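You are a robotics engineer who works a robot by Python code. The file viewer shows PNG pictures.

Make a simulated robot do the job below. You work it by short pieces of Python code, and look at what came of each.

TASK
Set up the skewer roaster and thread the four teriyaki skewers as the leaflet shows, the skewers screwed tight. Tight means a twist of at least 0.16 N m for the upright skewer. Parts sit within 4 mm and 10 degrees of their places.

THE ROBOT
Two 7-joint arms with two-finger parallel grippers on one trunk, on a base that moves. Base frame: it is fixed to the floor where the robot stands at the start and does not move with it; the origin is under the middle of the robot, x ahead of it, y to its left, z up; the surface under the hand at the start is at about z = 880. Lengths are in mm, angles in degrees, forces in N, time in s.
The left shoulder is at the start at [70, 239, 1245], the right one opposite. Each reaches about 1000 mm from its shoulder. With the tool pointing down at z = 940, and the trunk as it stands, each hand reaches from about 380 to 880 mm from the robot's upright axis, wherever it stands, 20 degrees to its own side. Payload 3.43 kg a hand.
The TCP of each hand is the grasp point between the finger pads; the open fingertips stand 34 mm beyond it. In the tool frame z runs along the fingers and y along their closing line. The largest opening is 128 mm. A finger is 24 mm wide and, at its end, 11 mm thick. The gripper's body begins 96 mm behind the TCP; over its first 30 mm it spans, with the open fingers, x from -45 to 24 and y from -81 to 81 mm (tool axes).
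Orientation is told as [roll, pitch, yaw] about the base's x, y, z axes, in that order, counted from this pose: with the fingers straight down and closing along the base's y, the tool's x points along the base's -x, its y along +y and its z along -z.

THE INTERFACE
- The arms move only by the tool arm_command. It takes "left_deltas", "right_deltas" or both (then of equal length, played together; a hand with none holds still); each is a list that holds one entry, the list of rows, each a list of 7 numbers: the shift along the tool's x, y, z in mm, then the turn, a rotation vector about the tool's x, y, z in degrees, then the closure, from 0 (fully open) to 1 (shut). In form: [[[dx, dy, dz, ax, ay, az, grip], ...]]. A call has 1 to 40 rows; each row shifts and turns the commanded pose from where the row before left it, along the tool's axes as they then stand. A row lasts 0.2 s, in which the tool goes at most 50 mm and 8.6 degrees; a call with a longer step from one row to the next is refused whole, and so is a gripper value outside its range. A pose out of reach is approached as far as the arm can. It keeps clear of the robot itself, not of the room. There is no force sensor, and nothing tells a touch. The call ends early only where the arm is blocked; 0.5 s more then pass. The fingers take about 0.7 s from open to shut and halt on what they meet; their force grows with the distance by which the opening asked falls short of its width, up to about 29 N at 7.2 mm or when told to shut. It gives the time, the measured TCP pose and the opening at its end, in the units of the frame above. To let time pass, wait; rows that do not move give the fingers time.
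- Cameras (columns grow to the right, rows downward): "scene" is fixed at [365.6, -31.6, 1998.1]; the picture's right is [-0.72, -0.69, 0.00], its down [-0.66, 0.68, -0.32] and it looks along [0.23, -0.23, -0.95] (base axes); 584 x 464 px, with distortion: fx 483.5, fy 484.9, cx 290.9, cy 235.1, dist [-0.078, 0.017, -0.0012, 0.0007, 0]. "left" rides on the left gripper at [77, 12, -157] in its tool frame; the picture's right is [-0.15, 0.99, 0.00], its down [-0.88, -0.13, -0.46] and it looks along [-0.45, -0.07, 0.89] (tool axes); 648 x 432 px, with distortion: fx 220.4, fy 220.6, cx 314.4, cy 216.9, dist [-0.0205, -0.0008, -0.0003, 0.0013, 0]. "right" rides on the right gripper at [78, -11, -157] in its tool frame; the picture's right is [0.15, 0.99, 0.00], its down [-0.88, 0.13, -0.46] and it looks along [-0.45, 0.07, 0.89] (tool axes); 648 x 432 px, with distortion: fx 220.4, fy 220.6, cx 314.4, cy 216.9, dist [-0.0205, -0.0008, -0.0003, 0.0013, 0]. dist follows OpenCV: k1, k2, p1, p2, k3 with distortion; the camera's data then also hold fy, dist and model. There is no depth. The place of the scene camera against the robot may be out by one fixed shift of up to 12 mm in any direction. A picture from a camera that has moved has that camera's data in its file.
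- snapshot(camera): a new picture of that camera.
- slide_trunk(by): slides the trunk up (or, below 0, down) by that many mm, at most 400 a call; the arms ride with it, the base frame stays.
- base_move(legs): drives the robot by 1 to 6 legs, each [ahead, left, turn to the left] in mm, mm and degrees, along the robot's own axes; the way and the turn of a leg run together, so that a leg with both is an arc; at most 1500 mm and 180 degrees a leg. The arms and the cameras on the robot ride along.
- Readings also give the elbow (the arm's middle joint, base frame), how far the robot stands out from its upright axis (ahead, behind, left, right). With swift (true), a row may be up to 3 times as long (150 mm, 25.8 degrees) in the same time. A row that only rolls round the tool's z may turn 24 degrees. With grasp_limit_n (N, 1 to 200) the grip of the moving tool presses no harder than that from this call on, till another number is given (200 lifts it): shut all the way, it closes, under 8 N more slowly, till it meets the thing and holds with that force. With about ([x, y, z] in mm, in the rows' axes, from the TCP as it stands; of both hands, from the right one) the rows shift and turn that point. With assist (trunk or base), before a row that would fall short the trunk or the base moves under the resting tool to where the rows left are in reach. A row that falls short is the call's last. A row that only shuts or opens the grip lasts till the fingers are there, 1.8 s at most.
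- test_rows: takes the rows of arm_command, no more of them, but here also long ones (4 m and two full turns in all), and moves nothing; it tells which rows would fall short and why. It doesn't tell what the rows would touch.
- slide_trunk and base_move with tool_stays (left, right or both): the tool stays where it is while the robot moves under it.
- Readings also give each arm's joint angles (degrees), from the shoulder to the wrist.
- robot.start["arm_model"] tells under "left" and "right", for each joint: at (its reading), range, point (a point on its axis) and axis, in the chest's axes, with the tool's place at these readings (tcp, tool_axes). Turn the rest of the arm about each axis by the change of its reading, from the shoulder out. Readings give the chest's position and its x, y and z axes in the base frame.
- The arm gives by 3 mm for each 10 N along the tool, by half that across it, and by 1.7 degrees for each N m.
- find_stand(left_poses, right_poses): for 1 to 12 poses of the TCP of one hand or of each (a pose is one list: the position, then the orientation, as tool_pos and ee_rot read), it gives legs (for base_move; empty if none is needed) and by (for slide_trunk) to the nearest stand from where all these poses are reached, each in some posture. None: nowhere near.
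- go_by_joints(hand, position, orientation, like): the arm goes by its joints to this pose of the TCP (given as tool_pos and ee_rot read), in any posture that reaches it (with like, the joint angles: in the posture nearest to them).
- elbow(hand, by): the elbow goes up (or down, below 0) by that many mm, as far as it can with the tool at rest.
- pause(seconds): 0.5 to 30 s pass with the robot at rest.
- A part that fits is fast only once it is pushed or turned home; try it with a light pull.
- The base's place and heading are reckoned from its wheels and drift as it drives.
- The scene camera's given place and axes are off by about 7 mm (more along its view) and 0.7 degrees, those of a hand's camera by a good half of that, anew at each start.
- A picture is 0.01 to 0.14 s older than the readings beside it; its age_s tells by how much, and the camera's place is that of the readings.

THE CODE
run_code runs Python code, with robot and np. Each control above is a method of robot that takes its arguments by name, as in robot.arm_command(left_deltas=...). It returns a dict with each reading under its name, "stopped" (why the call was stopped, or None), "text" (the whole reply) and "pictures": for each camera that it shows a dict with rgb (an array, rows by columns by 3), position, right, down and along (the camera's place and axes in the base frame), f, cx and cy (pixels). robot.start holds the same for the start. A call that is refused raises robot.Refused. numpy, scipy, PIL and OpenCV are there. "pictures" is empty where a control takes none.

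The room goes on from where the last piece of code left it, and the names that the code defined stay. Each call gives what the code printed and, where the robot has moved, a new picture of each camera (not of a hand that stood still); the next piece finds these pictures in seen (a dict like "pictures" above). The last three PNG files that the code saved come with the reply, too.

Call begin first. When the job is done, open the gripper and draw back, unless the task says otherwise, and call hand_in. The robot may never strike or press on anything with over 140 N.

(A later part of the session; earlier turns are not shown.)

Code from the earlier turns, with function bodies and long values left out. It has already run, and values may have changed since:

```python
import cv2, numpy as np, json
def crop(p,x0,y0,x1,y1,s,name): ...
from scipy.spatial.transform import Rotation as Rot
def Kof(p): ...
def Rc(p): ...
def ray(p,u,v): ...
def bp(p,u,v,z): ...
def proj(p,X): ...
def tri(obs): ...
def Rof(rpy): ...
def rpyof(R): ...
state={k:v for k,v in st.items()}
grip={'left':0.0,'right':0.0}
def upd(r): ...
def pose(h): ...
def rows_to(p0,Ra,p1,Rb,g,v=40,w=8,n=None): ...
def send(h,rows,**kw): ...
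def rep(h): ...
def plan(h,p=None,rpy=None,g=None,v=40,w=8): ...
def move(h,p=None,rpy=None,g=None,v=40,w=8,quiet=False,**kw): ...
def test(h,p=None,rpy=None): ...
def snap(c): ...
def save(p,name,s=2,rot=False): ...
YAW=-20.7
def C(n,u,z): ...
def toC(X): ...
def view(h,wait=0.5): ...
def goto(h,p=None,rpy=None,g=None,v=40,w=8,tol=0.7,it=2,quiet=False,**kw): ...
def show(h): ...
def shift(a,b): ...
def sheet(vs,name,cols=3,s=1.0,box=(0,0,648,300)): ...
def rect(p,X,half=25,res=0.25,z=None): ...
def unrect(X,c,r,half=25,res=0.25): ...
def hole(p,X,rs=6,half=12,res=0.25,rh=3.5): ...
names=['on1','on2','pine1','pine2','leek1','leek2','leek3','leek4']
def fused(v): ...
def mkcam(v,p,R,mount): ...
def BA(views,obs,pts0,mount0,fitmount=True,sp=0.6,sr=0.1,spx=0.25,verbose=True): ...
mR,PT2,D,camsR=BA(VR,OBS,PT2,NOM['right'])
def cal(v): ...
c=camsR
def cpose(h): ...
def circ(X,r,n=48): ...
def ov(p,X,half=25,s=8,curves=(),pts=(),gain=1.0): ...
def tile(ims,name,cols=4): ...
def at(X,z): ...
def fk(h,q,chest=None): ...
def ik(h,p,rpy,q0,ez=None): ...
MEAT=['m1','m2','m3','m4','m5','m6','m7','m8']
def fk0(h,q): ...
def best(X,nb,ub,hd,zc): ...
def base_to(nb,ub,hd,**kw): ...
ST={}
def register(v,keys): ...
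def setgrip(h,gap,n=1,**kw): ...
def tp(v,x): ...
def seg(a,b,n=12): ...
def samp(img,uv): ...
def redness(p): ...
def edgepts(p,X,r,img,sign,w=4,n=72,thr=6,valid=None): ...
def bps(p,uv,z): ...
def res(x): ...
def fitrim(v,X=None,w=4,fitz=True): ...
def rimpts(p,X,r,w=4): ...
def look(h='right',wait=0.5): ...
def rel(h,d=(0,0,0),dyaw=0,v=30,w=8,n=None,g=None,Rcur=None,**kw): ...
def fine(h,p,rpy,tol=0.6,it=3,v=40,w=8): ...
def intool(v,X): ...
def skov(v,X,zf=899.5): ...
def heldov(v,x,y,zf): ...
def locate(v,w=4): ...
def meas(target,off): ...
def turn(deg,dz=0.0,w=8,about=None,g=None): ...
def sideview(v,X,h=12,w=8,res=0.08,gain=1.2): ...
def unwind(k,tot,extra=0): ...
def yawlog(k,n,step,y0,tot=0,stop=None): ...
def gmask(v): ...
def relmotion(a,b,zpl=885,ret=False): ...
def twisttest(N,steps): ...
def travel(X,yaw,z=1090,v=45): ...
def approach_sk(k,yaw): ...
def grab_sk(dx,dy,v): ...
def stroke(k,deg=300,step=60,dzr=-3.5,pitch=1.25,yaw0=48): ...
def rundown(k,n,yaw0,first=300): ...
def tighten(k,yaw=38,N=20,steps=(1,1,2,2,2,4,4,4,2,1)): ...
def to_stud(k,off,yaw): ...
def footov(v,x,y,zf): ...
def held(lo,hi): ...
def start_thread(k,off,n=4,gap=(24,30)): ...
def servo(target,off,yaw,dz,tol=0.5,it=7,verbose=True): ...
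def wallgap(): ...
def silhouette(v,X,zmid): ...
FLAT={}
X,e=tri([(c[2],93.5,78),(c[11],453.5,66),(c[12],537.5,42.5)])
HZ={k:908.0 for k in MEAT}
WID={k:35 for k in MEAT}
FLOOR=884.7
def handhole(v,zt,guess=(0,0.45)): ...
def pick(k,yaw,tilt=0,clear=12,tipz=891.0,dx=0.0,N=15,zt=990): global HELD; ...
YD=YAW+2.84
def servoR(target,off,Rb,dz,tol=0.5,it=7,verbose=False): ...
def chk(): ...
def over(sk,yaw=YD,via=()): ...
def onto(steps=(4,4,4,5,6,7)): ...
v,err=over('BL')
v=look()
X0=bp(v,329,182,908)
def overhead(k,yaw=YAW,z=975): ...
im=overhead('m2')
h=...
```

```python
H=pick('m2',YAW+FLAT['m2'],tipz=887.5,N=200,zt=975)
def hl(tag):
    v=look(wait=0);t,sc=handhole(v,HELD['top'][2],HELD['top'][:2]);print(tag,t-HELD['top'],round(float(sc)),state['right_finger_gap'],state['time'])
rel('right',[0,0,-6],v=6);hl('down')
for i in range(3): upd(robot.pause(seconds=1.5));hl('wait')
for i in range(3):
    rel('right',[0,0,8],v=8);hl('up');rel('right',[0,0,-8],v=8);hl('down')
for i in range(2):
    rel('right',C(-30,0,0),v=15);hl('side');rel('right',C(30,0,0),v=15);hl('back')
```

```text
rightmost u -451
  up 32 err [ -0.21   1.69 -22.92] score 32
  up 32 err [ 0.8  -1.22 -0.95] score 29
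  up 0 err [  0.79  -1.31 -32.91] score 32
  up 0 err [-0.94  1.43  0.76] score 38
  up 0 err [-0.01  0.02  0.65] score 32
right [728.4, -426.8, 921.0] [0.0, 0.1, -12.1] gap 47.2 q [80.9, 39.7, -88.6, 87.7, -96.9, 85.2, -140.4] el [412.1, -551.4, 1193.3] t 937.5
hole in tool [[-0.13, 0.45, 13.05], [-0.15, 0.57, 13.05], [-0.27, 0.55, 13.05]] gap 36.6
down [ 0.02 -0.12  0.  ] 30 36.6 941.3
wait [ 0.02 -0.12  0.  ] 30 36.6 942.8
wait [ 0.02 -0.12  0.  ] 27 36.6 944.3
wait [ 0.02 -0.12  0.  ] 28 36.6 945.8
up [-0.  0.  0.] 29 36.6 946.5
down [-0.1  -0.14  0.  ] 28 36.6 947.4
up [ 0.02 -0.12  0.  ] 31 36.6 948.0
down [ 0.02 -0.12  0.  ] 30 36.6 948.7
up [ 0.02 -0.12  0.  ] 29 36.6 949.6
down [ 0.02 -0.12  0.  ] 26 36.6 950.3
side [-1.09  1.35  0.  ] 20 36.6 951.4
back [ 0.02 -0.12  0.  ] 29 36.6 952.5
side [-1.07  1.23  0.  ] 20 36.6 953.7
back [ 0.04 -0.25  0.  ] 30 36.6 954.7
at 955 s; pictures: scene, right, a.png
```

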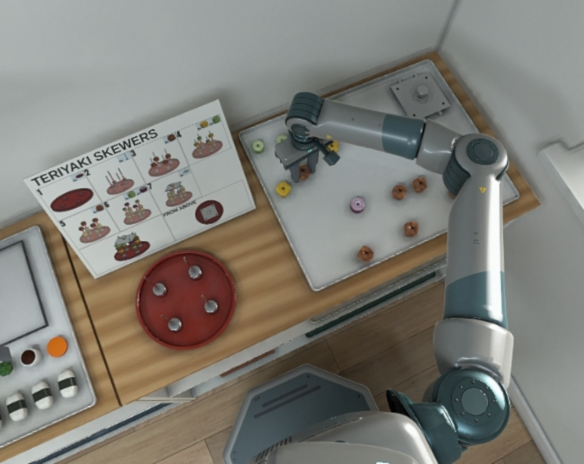

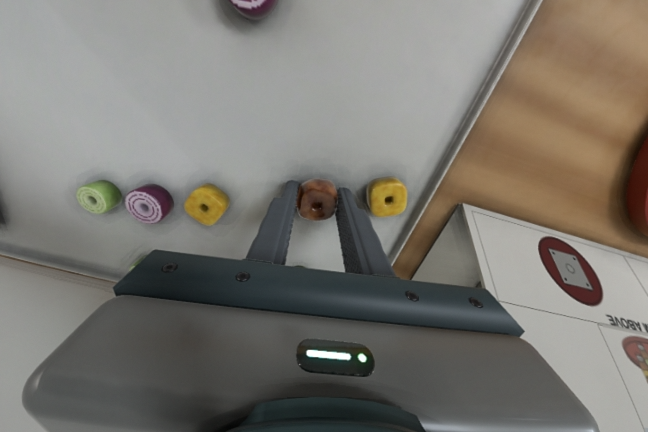

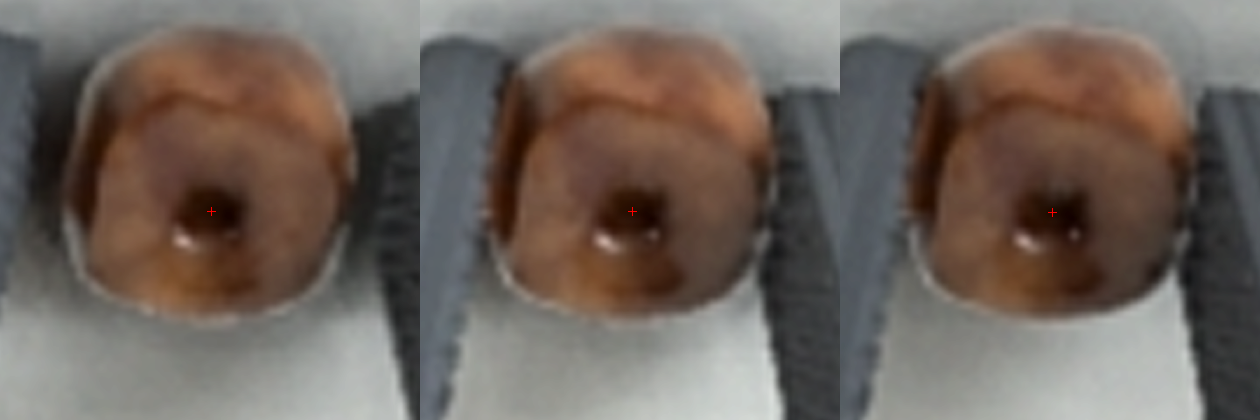

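```python
def hole(p,X,rs=6,half=12,res=0.25,rh=3.5):
    uv=proj(p,X)[0]
    if not(8<uv[0]<640 and 8<uv[1]<300): return None
    if (np.array(X)-p['position'])@Rc(p)[:,2]<0: return None
    im=rect(p,X,half,res).astype(np.float32);im=0.7*im[...,0]+0.3*im[...,1]
    g=np.arange(-half,half+1e-6,res);A,B=np.meshgrid(g,g)
    im=np.minimum(im,np.percentile(im[np.hypot(A,B)<10],55))
    k=np.arange(-7,7.01,res);rr=np.hypot(*np.meshgrid(k,k))
    ker=(rr<rh)/np.sum(rr<rh)-((rr>rh+0.7)&(rr<rh+3))/np.sum((rr>rh+0.7)&(rr<rh+3))
    f=cv2.filter2D(im,-1,ker.astype(np.float32));f[np.hypot(A,B)>rs]=1e3
    r,c_=np.unravel_index(f.argmin(),f.shape)
    Y=unrect(X,c_,r,half,res)
    return proj(p,Y)[0],-f.min(),Y
def over(sk,yaw=YD,via=()):
    H=HELD;Rb=Rof([0,-H['tilt'],yaw]);H['Rb']=Rb;H['sk']=sk
    H['off']=H['top']+H['axis']*H['h']
    p,R=pose('right');rel('right',[0,0,960-p[2]],v=8);chk()
    for W,y in via: move('right',at(W,960),[0,-H['tilt'],y],v=25,quiet=True);chk();wallgap()
    move('right',C(680,30,960),Rb,v=25,quiet=True);chk()
    tgt=ST[sk]+[0,0,127+14]-Rb@H['off']
    move('right',at(C(670,60,0),tgt[2]),Rb,v=20,quiet=True);chk()
    move('right',tgt,Rb,v=22,quiet=True);chk()
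    v=look();t,sc=handhole(v,H['top'][2],H['top'][:2]);print('hole now',t,'was',H['top'])
    if np.linalg.norm(t-H['top'])>1.5: raise RuntimeError('piece shifted')
    v,err=servoR(ST[sk]+[0,0,127],H['off'],Rb,4)
    return v,err
t,sc=handhole(HELD['v'],HELD['top'][2],HELD['top'][:2]);print(t,HELD['top']);HELD['top']=t
v,err=over('BL')
if np.linalg.norm(err[:2])<0.8: print(onto())
```

```text
[-0.33  0.92 13.05] [-0.27  0.55 13.05]
hole now [ 4.59  0.18 13.05] was [-0.33  0.92 13.05]
Traceback (most recent call last):
  File "code75", line 29, in <module>
    v,err=over('BL')
          ~~~~^^^^^^
  File "code75", line 25, in over
    if np.linalg.norm(t-H['top'])>1.5: raise RuntimeError('piece shifted')
                                       ^^^^^^^^^^^^^^^^^^^^^^^^^^^^^^^^^^^
RuntimeError: piece shifted
at 964 s; pictures: scene, right
```

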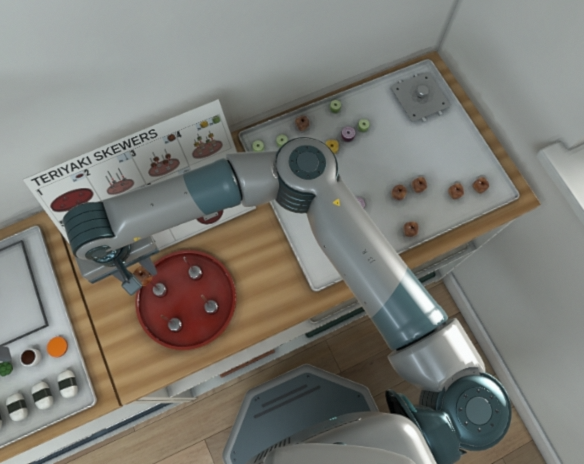

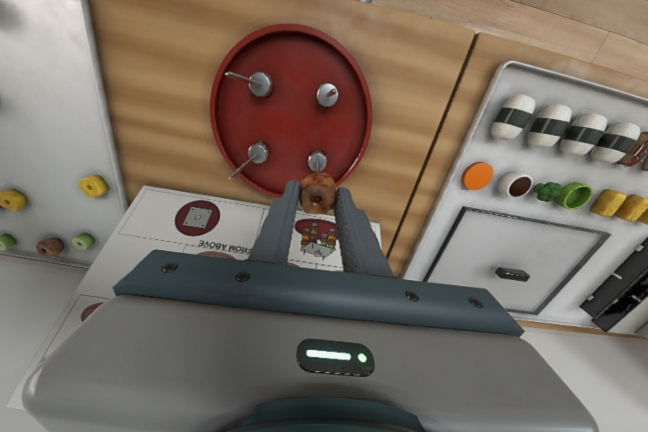

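```python
v=look();rep('right')
tile([ov(x,tp(x,HELD['top']),35,8,[],[tp(x,HELD['top'])],1.4) for x in (HELD['v'],v)],'a.png')
Lp=snap('left');save(Lp,'b.png',2)
```

```text
right [750.2, 16.9, 1079.4] [0.0, -0.1, -17.7] gap 34.4 q [93.5, -4.6, -83.9, 85.2, -87.3, 95.9, -92.9] el [594.9, -287.0, 1280.6] t 964.8
at 965 s; pictures: scene, a.png, b.png
```

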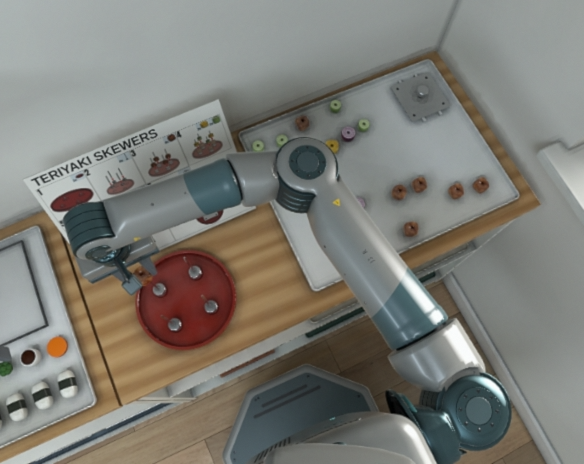

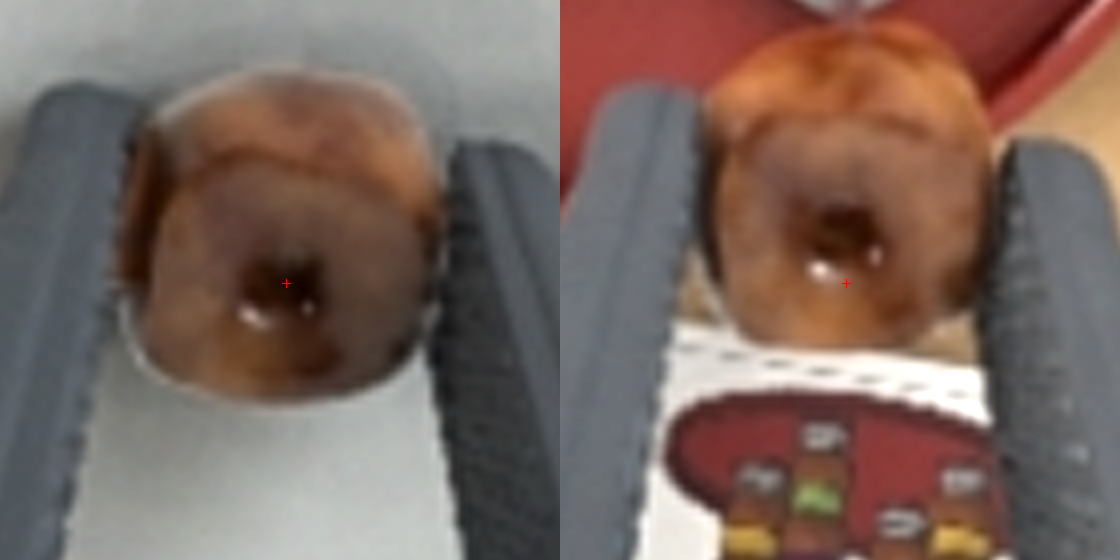

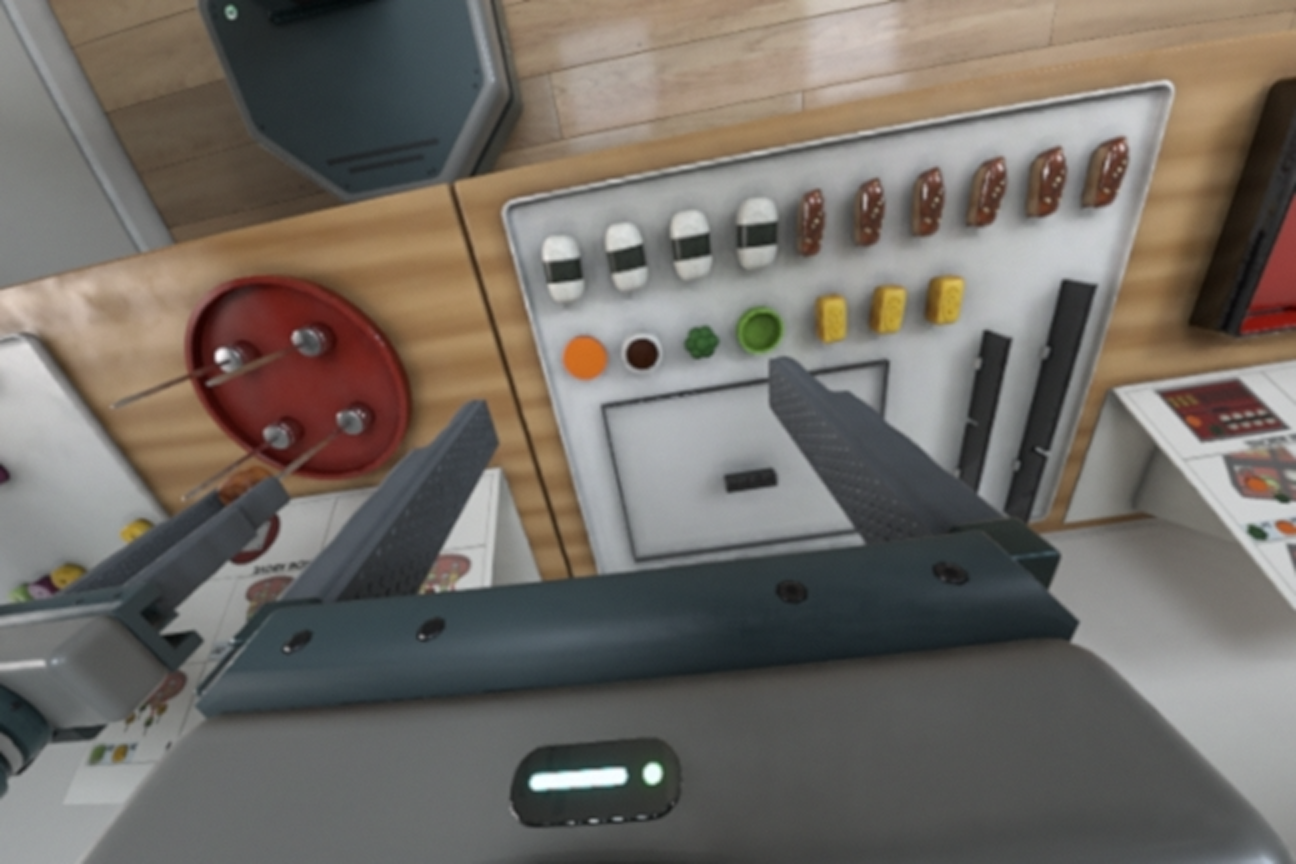

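```python
move('right',C(670,60,1080),[0,0,YD],v=20);chk()
move('right',C(680,30,965),[0,0,YD],v=20);chk()
move('right',C(730,-110,960),[0,0,YD],v=20);chk()
v=fine('right',C(730,-110,936),[0,0,YD],tol=1.2,it=2,v=10);cmd=v['tp'][2]
print(handhole(v,13.05,(4.5,0.2)))
for i in range(9):
    rel('right',[0,0,-2]);cmd-=2;v=look();print(round(cmd,1),v['tp'][2].round(1),handhole(v,13.05,(4.5,0.2))[0],state['right_finger_gap'])
    if v['tp'][2]-cmd>2.2: break
```

```text
right [648.0, -178.4, 1080.8] [0.0, -0.1, -17.7] gap 34.4 q [93.1, 25.0, -82.2, 115.1, -83.9, 96.9, -92.4] el [496.6, -482.9, 1274.2] t 967.8
right [644.6, -213.4, 965.2] [0.1, -0.1, -17.7] gap 34.4 q [82.8, 29.7, -88.2, 116.2, -96.7, 91.0, -96.7] el [470.7, -510.5, 1198.6] t 969.7
right [644.7, -361.8, 959.4] [0.0, 0.1, -18.2] gap 34.4 q [82.5, 45.1, -87.9, 110.7, -96.3, 88.7, -117.1] el [376.6, -574.7, 1206.7] t 971.8
fine err [ 0.13 -0.01  1.08] 0.39 its 2
(array([ 4.18,  1.69, 13.05]), np.float32(16.520363))
932.9 932.8 [ 4.18  1.69 13.05] 34.4
930.9 931.5 [ 4.18  1.69 13.05] 34.4
928.9 929.6 [ 4.06  1.68 13.05] 34.4
926.9 930.2 [ 4.06  1.68 13.05] 34.4
at 979 s; pictures: scene, right
```

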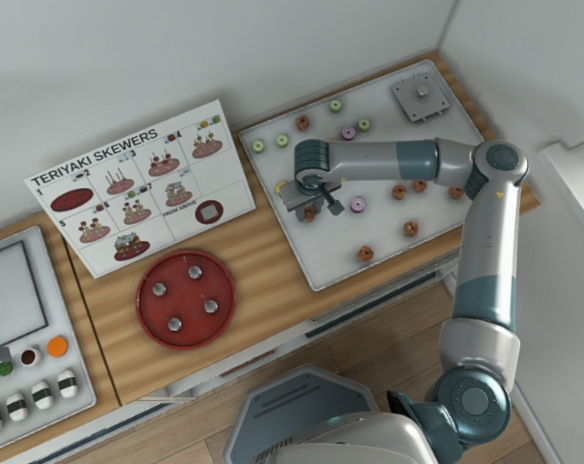

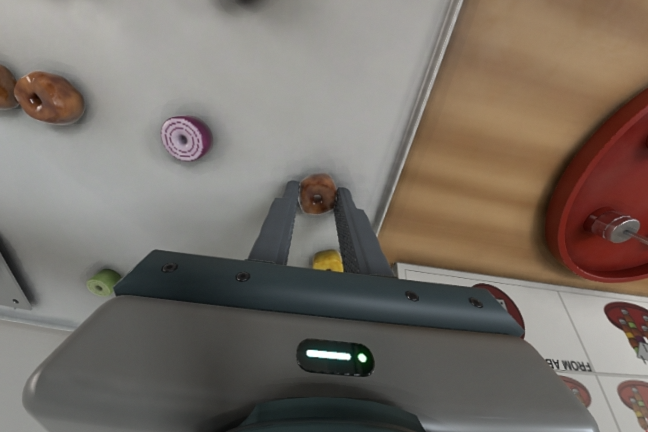

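```python
va=look();rel('right',[0,0,2]);setgrip('right',50);vb=look()
h=hole(vb,tp(vb,[0,0.5,22]),rs=7);PT2['m2']=at(h[2],908);print(intool(vb,h[2]))
rel('right',[0,0,35]);im=overhead('m2');
tile([ov(x,tp(x,[0,0.5,18]),35,6,[],[],1.4) for x in (va,vb)]+[cv2.resize(im,(420,420))],'a.png')
X=PT2['m2'];y0=YAW+FLAT['m2']
v=fine('right',at(X,960),[0,0,y0+24],tol=1,it=2)
v=fine('right',at(X,921.5),[0,0,y0+24],tol=0.8,it=3,v=15)
ims=[]
for a in range(24,-31,-6):
    setgrip('right',0,grasp_limit_n=3);upd(robot.pause(seconds=1.0));g=state['right_finger_gap'];v=look(wait=0)
    ims.append(ov(v,tp(v,[0,0.5,18]),30,4,[],[],1.4))
    print(a,g,handhole(v,13.5)[0])
    setgrip('right',46);turn(6)
tile(ims,'b.png',5)
```

```text
[ 0.01  0.25 22.  ]
m2 [ 726.52 -109.05  908.  ] 16.161721769499636 35.2429205018673 35.72266485387604 39.17885603706705
fine err [-0.52  2.22  0.34] 0.24 its 2
fine err [0.15 0.06 0.15] 0.19 its 2
24 36.1 [-2.32 -1.84 13.5 ]
18 37.0 [-3.09  0.31 13.5 ]
12 37.9 [-1.1  -0.42 13.5 ]
6 37.4 [-1.66  1.53 13.5 ]
0 37.3 [-1.55  0.39 13.5 ]
-6 36.5 [-2.16  1.21 13.5 ]
-12 35.3 [-0.98  0.12 13.5 ]
-18 35.0 [-0.88  0.35 13.5 ]
-24 36.3 [-0.72  1.68 13.5 ]
-30 37.4 [-0.68  1.9  13.5 ]
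at 1030 s; pictures: scene, right, a.png, b.png
```

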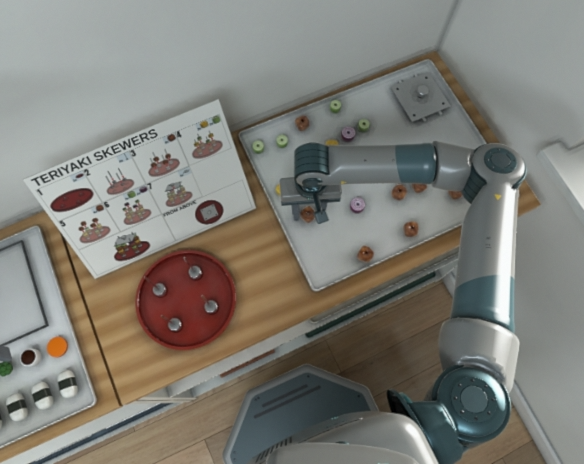

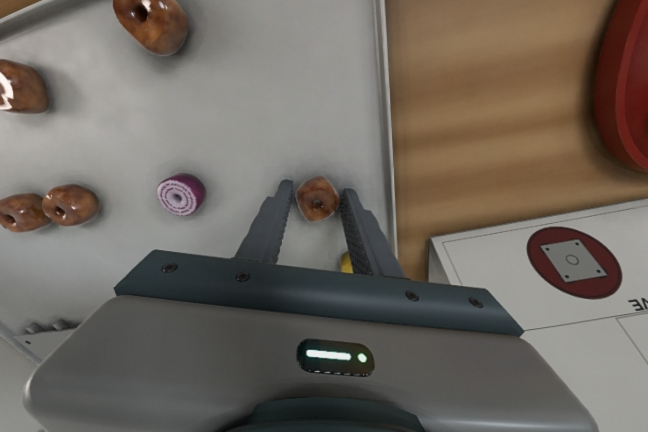

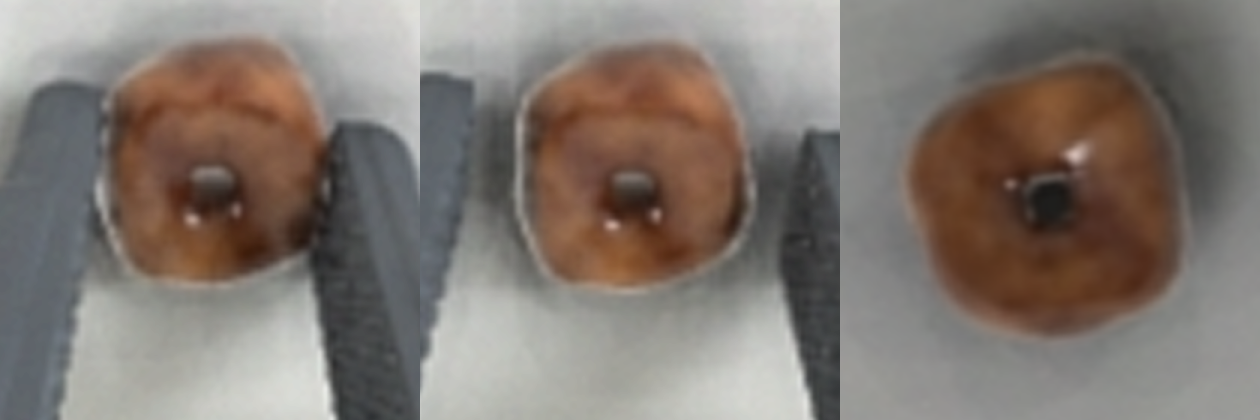

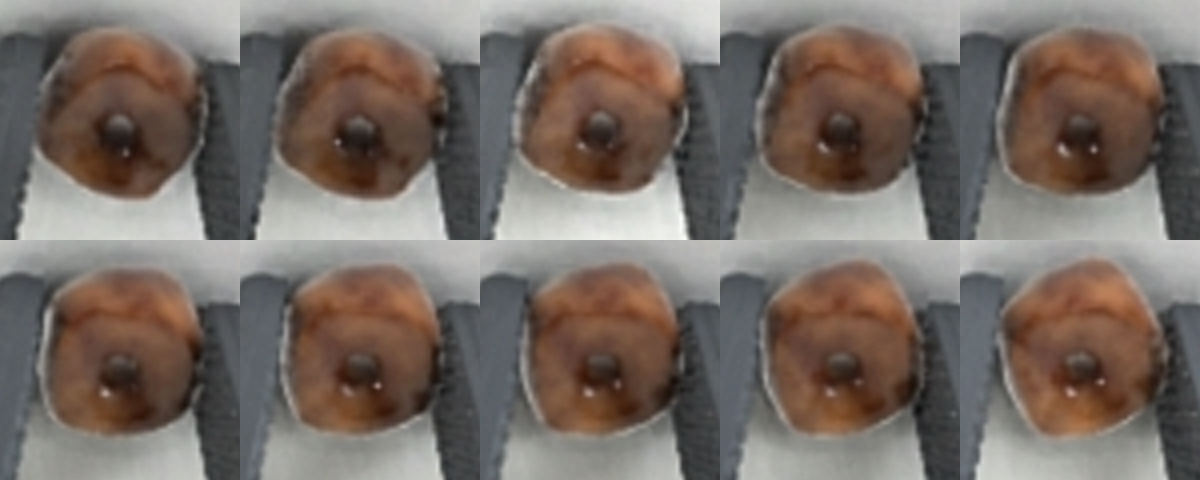

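```python
def hole2(v,X,rs=4):
    """centre of the hole from its round edge (radial gradient), robust to a bright inside"""
    half=12;res=0.125
    im=rect(v,X,half,res).astype(np.float32);im=im[...,0]-0.5*im[...,2]
    im=cv2.GaussianBlur(im,(0,0),2)
    gx=cv2.Sobel(im,cv2.CV_32F,1,0)/8/res;gy=cv2.Sobel(im,cv2.CV_32F,0,1)/8/res
    mag=np.hypot(gx,gy)+1e-3;sc=np.minimum(mag,10)/mag;gx*=sc;gy*=sc
    k=np.arange(-6,6.01,res);A,B=np.meshgrid(k,k);rr=np.hypot(A,B)+1e-6;w=np.exp(-(rr-3.8)**2/(2*0.6**2));w/=w.sum()
    f=cv2.filter2D(gx,-1,(w*A/rr).astype(np.float32))+cv2.filter2D(gy,-1,(w*B/rr).astype(np.float32))
    g=np.arange(-half,half+1e-6,res);f[np.hypot(*np.meshgrid(g,g))>rs]=-1e3
    r,c_=np.unravel_index(f.argmax(),f.shape);Y=unrect(X,c_,r,half,res)
    return proj(v,Y)[0],f.max(),Y
def handhole(v,zt,guess=(0,0.45)):
    h=hole2(v,tp(v,[guess[0],guess[1],zt]),rs=6)
    o,d=ray(v,*h[0]);o=intool(v,o);d=d@v['tR'];return o+d*(zt-o[2])/d[2],h[1]
def centre(k,Rg,tilt,tipz,ups,dx=0.0):
    X=at(PT2[k],HZ[k])
    def tcp_for(X,up=0):
        tips=np.array([X[0],X[1],tipz+12*np.sin(np.radians(tilt))+up])+Rg[:,2]*[1,1,0]*8
        return tips-Rg@np.array([dx,0.45,34.0])
    for up in ups:
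        v=look();h=hole2(v,X,rs=5 if up else 3.5);X=h[2]
        e=tcp_for(X,up)-v['tp'];ea=np.degrees(Rot.from_matrix(Rg@v['tR'].T).magnitude())
        if np.linalg.norm(e[:2])<(1.5 if up else 0.9) and abs(e[2])<(3 if up else 1.0) and ea<1.5:
            if up==0: break
            continue
        r=send('right',rows_to(v['tp'],v['tR'],v['tp']+e*(1 if np.linalg.norm(e)>2.5 else 0.7),Rg,grip['right'],18,6))
        if r['stopped']: raise RuntimeError('stopped')
    else: v=look();X=hole2(v,X,rs=3.5)[2];e=tcp_for(X,up)-v['tp']
    print('  at piece, err',toC(e));PT2[k]=X
    return v,X
def grab(k,va,X,tilt=0,N=200):
    global HELD
    setgrip('right',0,grasp_limit_n=N);v0=look()
    zt_=(intool(va,X)[2]+intool(v0,X)[2])/2
    rel('right',[0,0,8],v=4);v1=look();held(WID[k]-6,WID[k]+5)
    hs=[handhole(x,zt_,intool(va,X)[:2]) for x in (va,v0,v1)];print('  hole in tool',[np.round(h[0],2).tolist() for h in hs],'gap',state['right_finger_gap'])
    tile([ov(x,tp(x,h[0]),30,5,[],[tp(x,h[0])],1.4) for x,h in zip((va,v0,v1),hs)],'b.png')
    HELD=dict(k=k,top=(hs[1][0]+hs[2][0])/2,tilt=tilt,axis=va['tR'].T@np.array([0,0,-1.]),h=HZ[k]-FLOOR,v=v1,gap=state['right_finger_gap'])
    return HELD
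turn(-20.5)
va,X=centre('m2',Rof([0,0,y0-15.5]),0,887.3,(0,0,0,0))
H=grab('m2',va,X)
```

```text
at piece, err [-0.34  0.28  0.36]
  hole in tool [[0.23, 0.71, 13.03], [0.11, 0.58, 13.03], [0.11, 0.71, 13.03]] gap 34.6
at 1035 s; pictures: scene, right, b.png
```

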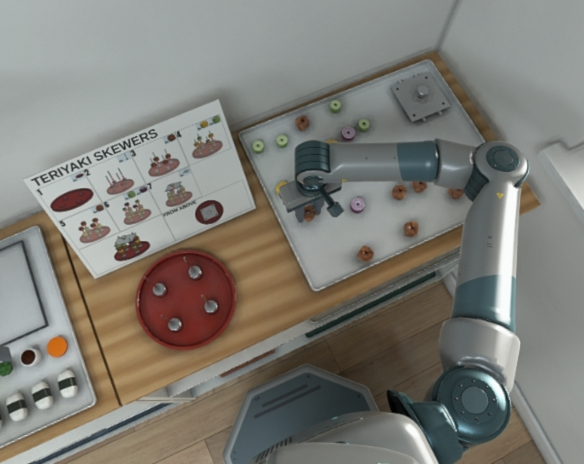

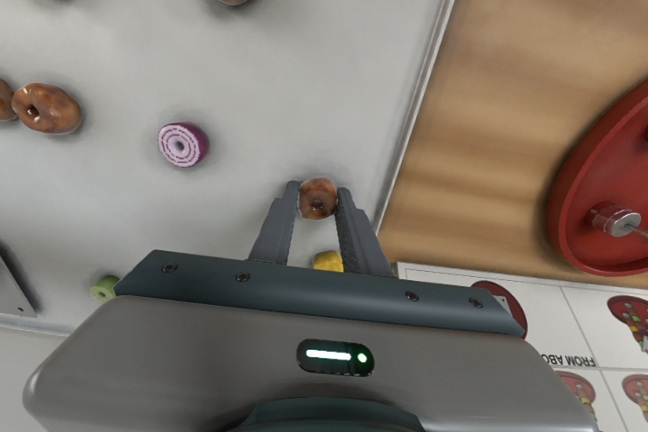

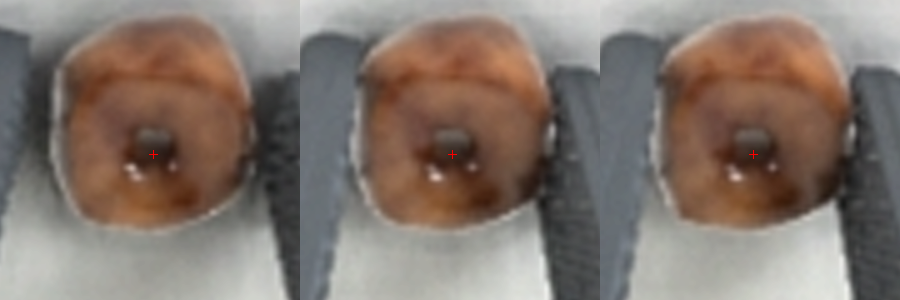

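```python
v,err=over('BL',YD-15)
print(state['right_finger_gap'])
if np.linalg.norm(err[:2])<0.8: print(onto())
```

```text
hole now [ 0.72  0.51 13.03] was [ 0.11  0.65 13.03]
 centred [ 0.21  0.04 -0.11] shift [-0.76  0.9   0.15] 92 its 1
34.2
  cmd -0.0 bottom-tip [-1.33 -0.73  0.35] hole [ 0.61 -0.13  0.  ] 34.2
  cmd -4.0 bottom-tip [-1.26 -0.02 -2.52] hole [ 0.73 -0.16  0.  ] 34.2
  cmd -8.0 bottom-tip [-0.18  0.13 -6.2 ] hole [ 0.61 -0.13  0.  ] 34.2
  cmd -13.0 bottom-tip [  0.56   0.19 -10.96] hole [ 0.73 -0.16  0.  ] 34.2
  cmd -19.0 bottom-tip [  0.8    0.22 -16.44] hole [ 0.85 -0.19  0.  ] 34.2
  cmd -26.0 bottom-tip [  0.64  -0.04 -22.88] hole [ 1.   -0.09  0.  ] 34.2
  resists
False
at 1053 s; pictures: scene, right, a.png
```

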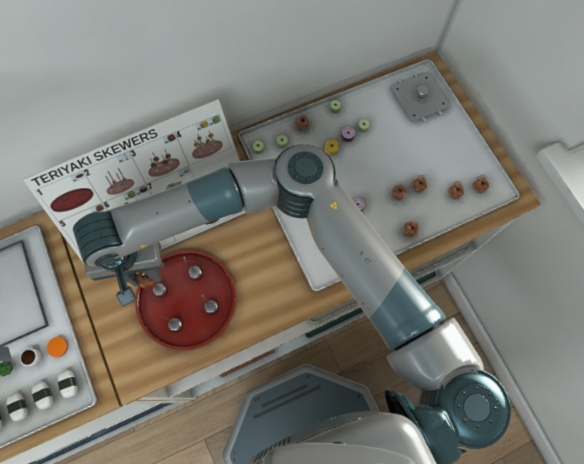

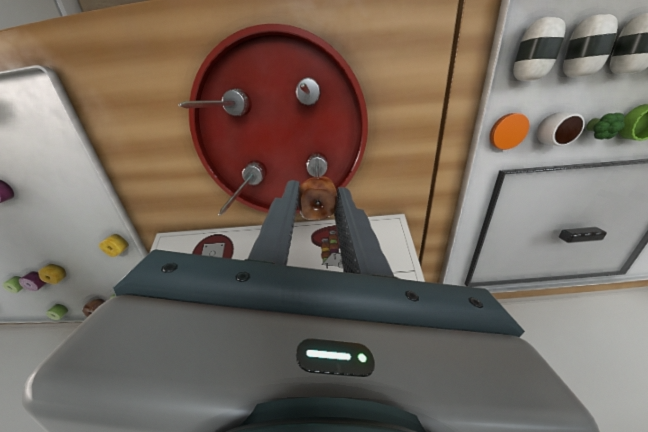

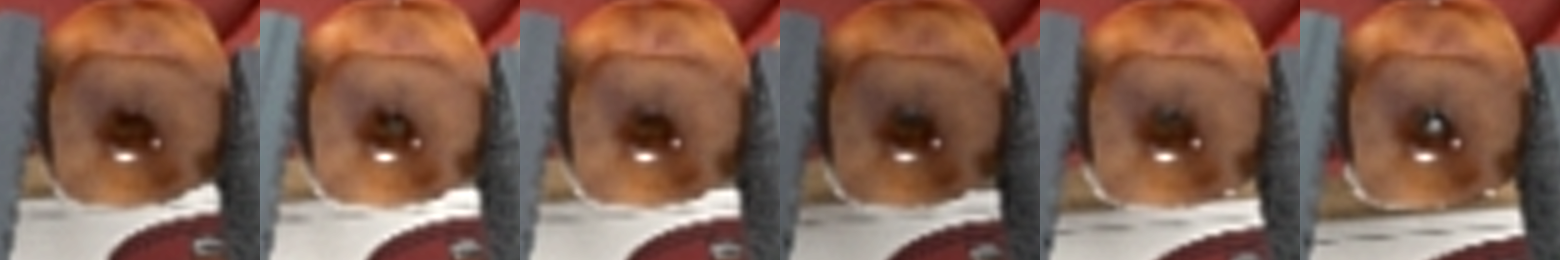

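```python
H=HELD;T=ST['BL']+[0,0,127];cmd=-26.0;ims=[]
for dz in (10,15,20,20,15):
    rel('right',[0,0,-dz],v=8);cmd-=dz;chk()
    v,d,s=meas(T,H['off']);print('  cmd',round(cmd,1),'bottom-tip',toC(d),state['right_finger_gap'],'dish',toC(s))
    ims.append(ov(v,tp(v,H['top']),30,5,[],[],1.4))
    if d[2]-cmd>7: break
tile(ims,'a.png',6)
```

```text
cmd -36.0 bottom-tip [  0.99  -0.32 -33.8 ] 34.2 dish [ 0.01 -0.23  1.08]
  cmd -51.0 bottom-tip [  0.51   0.01 -48.36] 34.2 dish [0.28 1.61 0.75]
  cmd -71.0 bottom-tip [  0.66  -0.07 -67.99] 34.2 dish [0.52 0.11 0.54]
  cmd -91.0 bottom-tip [  0.93  -0.2  -88.52] 34.2 dish [-0.43  0.52  0.23]
  cmd -106.0 bottom-tip [   0.89   -0.01 -103.17] 34.2 dish [-0.04  0.41 -0.35]
at 1060 s; pictures: scene, right, a.png
```

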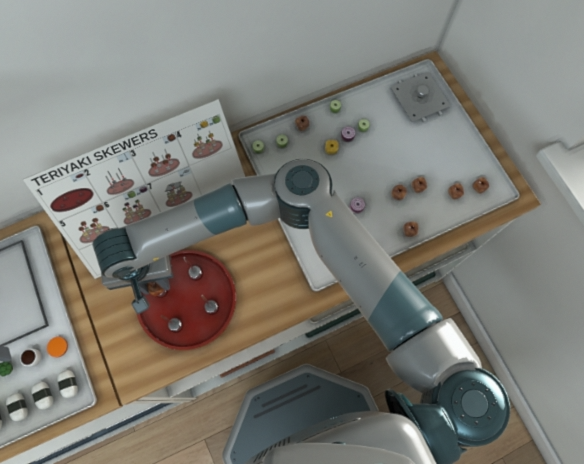

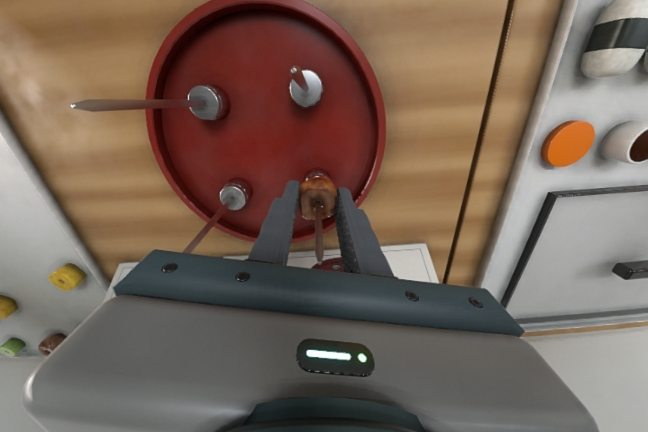

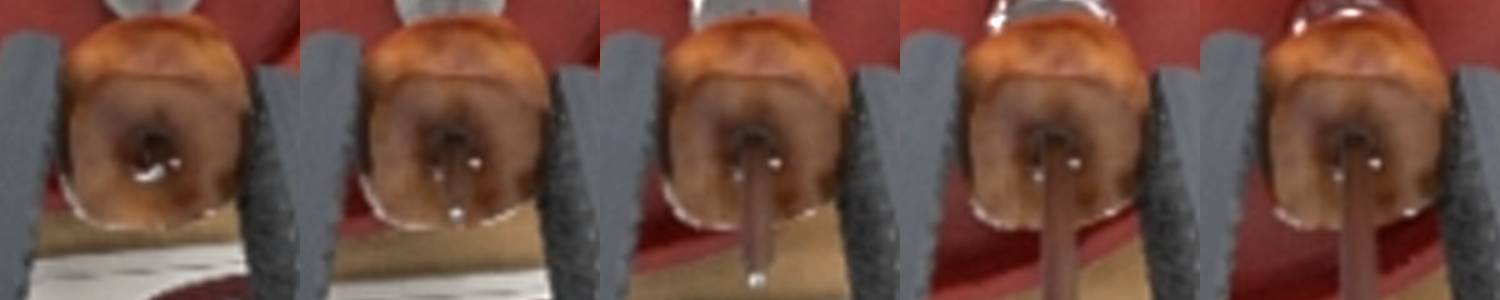

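```python
for dz in (8,4,2,2,2,2,2):
    rel('right',[0,0,-dz],v=4);cmd-=dz;chk()
    v,d,s=meas(T,H['off']);print('  cmd',round(cmd,1),'bottom-tip',toC(d),'lag',round(d[2]-cmd,1),state['right_finger_gap'])
    if d[2]-cmd>5.5: break
va=v
rel('right',[0,0,3]);setgrip('right',48);vb=look();s=locate(vb)[0]
tile([ov(x,tp(x,H['top']),30,8,[],[],1.4) for x in (va,vb)],'a.png',6)
```

```text
cmd -114.0 bottom-tip [   1.08   -0.32 -111.69] lag 2.3 34.2
  cmd -118.0 bottom-tip [   0.87   -0.12 -115.86] lag 2.1 34.2
  cmd -120.0 bottom-tip [   1.09   -0.37 -116.92] lag 3.1 34.2
  cmd -122.0 bottom-tip [   1.05   -0.43 -117.37] lag 4.6 34.2
  cmd -124.0 bottom-tip [   1.05   -0.38 -117.32] lag 6.7 34.2
at 1067 s; pictures: scene, right, a.png
```

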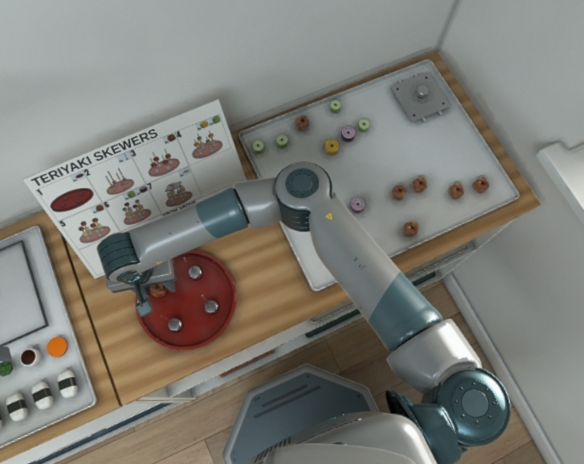

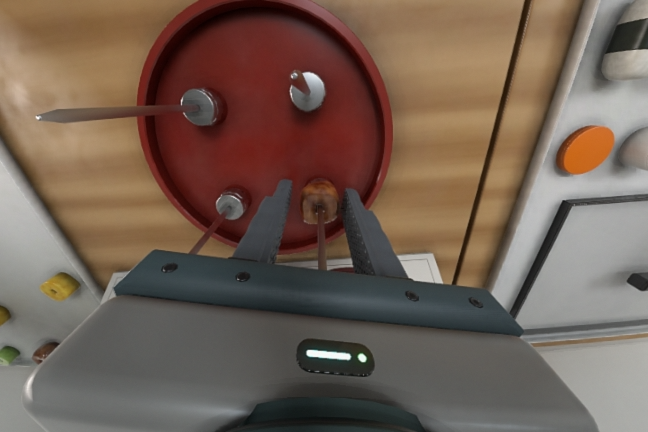

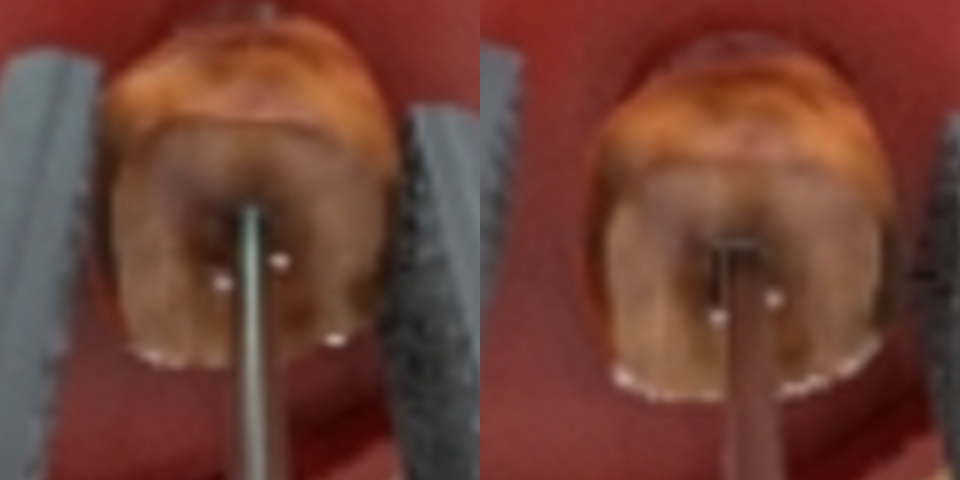

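```python
WF={k:35.0 for k in MEAT}
def leave():
    p,R=pose('right');rel('right',[0,0,1085-p[2]],v=25)
    move('right',C(680,40,1085),[0,0,YAW-10],v=45,quiet=True)
def pick(k,yaw,tilt=0,clear=12,tipz=887.3,push=3.2,zt=965,tries=4,Wf=None,via=()):
    Rg=Rof([0,-tilt,yaw]);g=1-(WID[k]+clear)/128
    for W,y in via: move('right',W,[0,-tilt,y],g=g,quiet=True);wallgap()
    r=move('right',at(PT2[k]+Rg[:,2]*[1,1,0]*(8-34),zt),Rg,g=g,quiet=True,v=40);wallgap()
    if r['stopped']: raise RuntimeError('stopped')
    v,X=centre(k,Rg,tilt,tipz,(30,30,0,0,0));rep('right')
    Wf=WF.get(k) if Wf is None else Wf
    sg=1 if push>0 else -1;gaps=[]
    for i in range(tries):
        send('right',[[0,sg*abs(push),0,0,0,0,g]])
        setgrip('right',0,grasp_limit_n=4);upd(robot.pause(seconds=0.6));gaps.append(state['right_finger_gap'])
        setgrip('right',WID[k]+clear,grasp_limit_n=200);sg=-sg
        if Wf is not None and gaps[-1]<Wf+0.35: break
    print('  gaps',gaps)
    PT2[k]=at(tp(look(),[0,0.45,0])-Rg[:,2]*(8-34)*[1,1,0],HZ[k])
    va,X=centre(k,Rg,tilt,tipz,(0,0,0))
    return grab(k,va,X,tilt)
leave()
H=pick('m3',YAW+FLAT['m3']-15.5,via=[(C(640,-100,1000),YAW)])
```

```text
rightmost u -498
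   rightmost u -569
  at piece, err [-0.26 -0.71  0.3 ]
right [477.4, -383.1, 920.8] [-0.2, 0.4, -4.8] gap 47.2 q [75.8, 64.6, -88.9, 135.6, -102.6, 86.5, -124.6] el [238.8, -617.2, 1187.5] t 1078.4
  gaps [35.1]
  at piece, err [-0.52 -0.7  -0.35]
  hole in tool [[0.52, 0.08, 13.81], [0.0, 0.07, 13.81], [0.09, 0.22, 13.81]] gap 34.4
at 1085 s; pictures: scene, right, b.png
```

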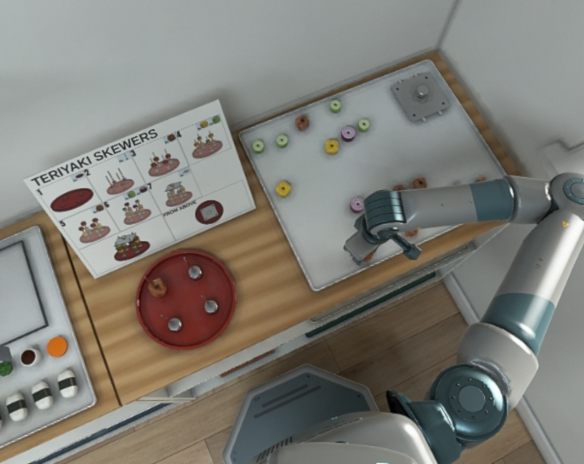

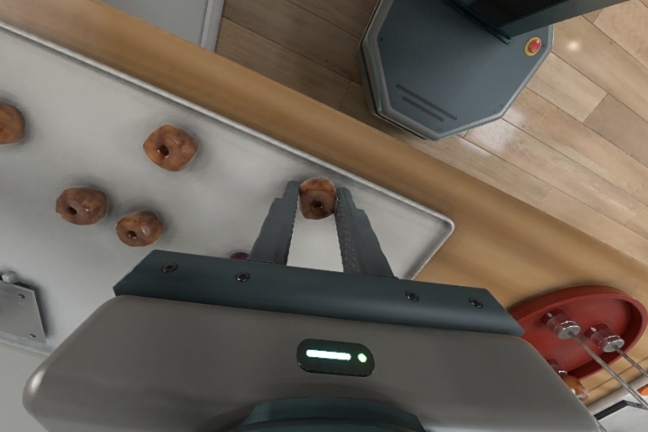

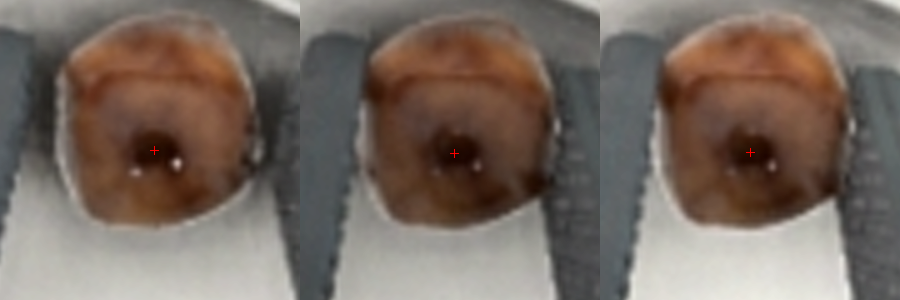

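```python
SEAT={k:-119.5 for k in ST};SEAT['BL']=-119.5+25
LOG=[]
def thread(sk,yaw,via=()):
    H=HELD
    H['top'][1]=0.45
    v,err=over(sk,yaw,via)
    if np.linalg.norm(err[:2])>0.9: raise RuntimeError('not centred')
    T=ST[sk]+[0,0,127];v,d,s=meas(T,H['off']);cmd=d[2];ims=[];seat=SEAT[sk];log=[]
    def step(dz,vv):
        nonlocal cmd,v,d
        rel('right',[0,0,-dz],v=vv);cmd-=dz;chk()
        v,d,s=meas(T,H['off']);log.append((round(float(d[2]),1),round(float(d[2]-cmd),1)));return d[2]-cmd
    for dz in (5,4,4,5):
        lag=step(dz,5);ims.append(ov(v,tp(v,H['top']),28,5,[],[],1.4))
        if lag>4.2: tile(ims,'a.png',7);print(log);raise RuntimeError('resists at entry')
    while d[2]-seat>10:
        lag=step(min(25,d[2]-seat-7),9)
        if len(ims)<5: ims.append(ov(v,tp(v,H['top']),28,5,[],[],1.4))
        if lag>7: tile(ims,'a.png',7);print(log);raise RuntimeError('resists on the way')
    lag0=lag
    for i in range(9):
        lag=step(2.5 if i else max(2.5,d[2]-seat-3),4)
        if lag-lag0>3.0 and log[-2][0]-log[-1][0]<0.9: break
    print(' z,lag',log,'gap',state['right_finger_gap'],'xy',toC(d)[:2]);zs=d[2]
    ims.append(ov(v,tp(v,H['top']),28,5,[],[],1.4))
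    rel('right',[0,0,lag-1.5]);setgrip('right',WID[H['k']]+13);vb=look();ims.append(ov(vb,tp(vb,H['top']),28,5,[],[],1.4))
    tile(ims,'a.png',7)
    print(' stopped at',round(zs,1),'expected',seat);LOG.append((sk,H['k'],zs))
    SEAT[sk]=seat+(25 if H['k'] in MEAT else 20)
    leave()
thread('FL',YD-15)
```

```text
hole now [ 0.29  0.4  13.81] was [ 0.05  0.45 13.81]
 centred [-0.17  0.28 -0.2 ] shift [-0.28  1.22  1.33] 84 its 5
 z,lag [(-0.6, 0.1), (-4.7, -0.1), (-9.3, -0.7), (-14.4, -0.8), (-37.8, 0.9), (-62.7, 0.9), (-89.0, -0.4), (-111.5, 0.6), (-116.5, 0.7), (-118.1, 1.5), (-118.1, 4.0)] gap 34.4 xy [ 0.55 -0.23]
 stopped at -118.1 expected -119.5
at 1120 s; pictures: scene, right, a.png
```

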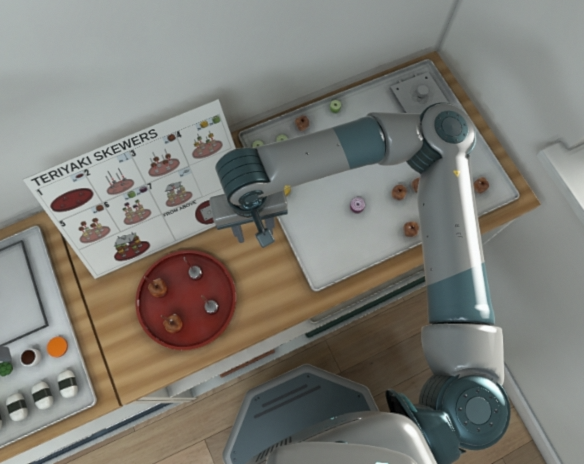

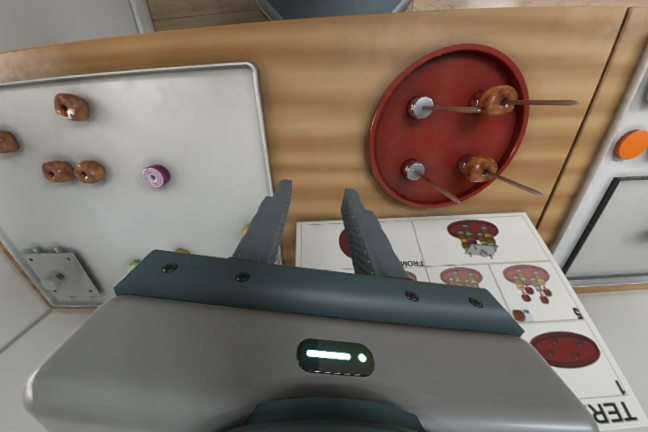

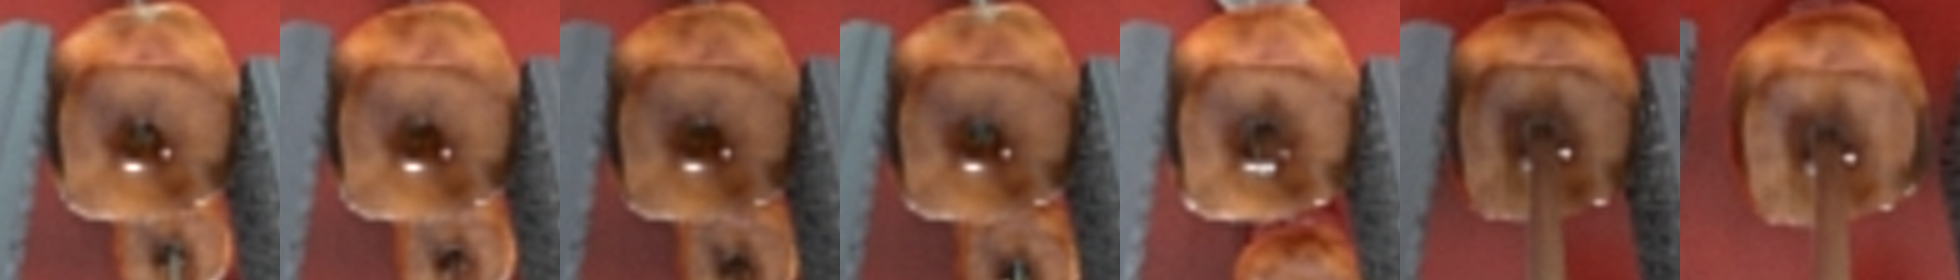

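```python
H=pick('m5',YAW+FLAT['m5']-60.5,via=[(C(700,-200,1000),YAW-40)])
assert H['gap']<34.9
thread('BR',YD-60)
```

```text
rightmost u -543
   rightmost u -604
  at piece, err [ 0.4  -0.26  0.43]
right [501.4, -612.8, 921.1] [0.0, -0.1, -89.4] gap 47.4 q [76.2, 74.6, -86.6, 103.2, -96.0, 81.1, -82.4] el [165.5, -625.5, 1211.6] t 1128.5
  gaps [35.0]
  at piece, err [-0.35 -0.21  0.33]
  hole in tool [[-0.07, 0.15, 13.19], [-0.49, 1.2, 13.19], [-0.4, 0.96, 13.19]] gap 34.4
hole now [-0.17  0.48 13.19] was [-0.44  0.45 13.19]
 centred [-0.04 -0.12 -0.76] shift [0.31 0.71 0.82] 83 its 3
 z,lag [(-0.5, -0.1), (-4.7, -0.3), (-8.5, -0.1), (-13.5, -0.1), (-37.8, 0.5), (-63.0, 0.4), (-87.2, 1.2), (-112.3, 1.1), (-115.7, 2.0), (-118.3, 1.8), (-118.4, 4.2)] gap 34.4 xy [ 0.71 -0.24]
 stopped at -118.4 expected -119.5
at 1171 s; pictures: scene, b.png, a.png
```

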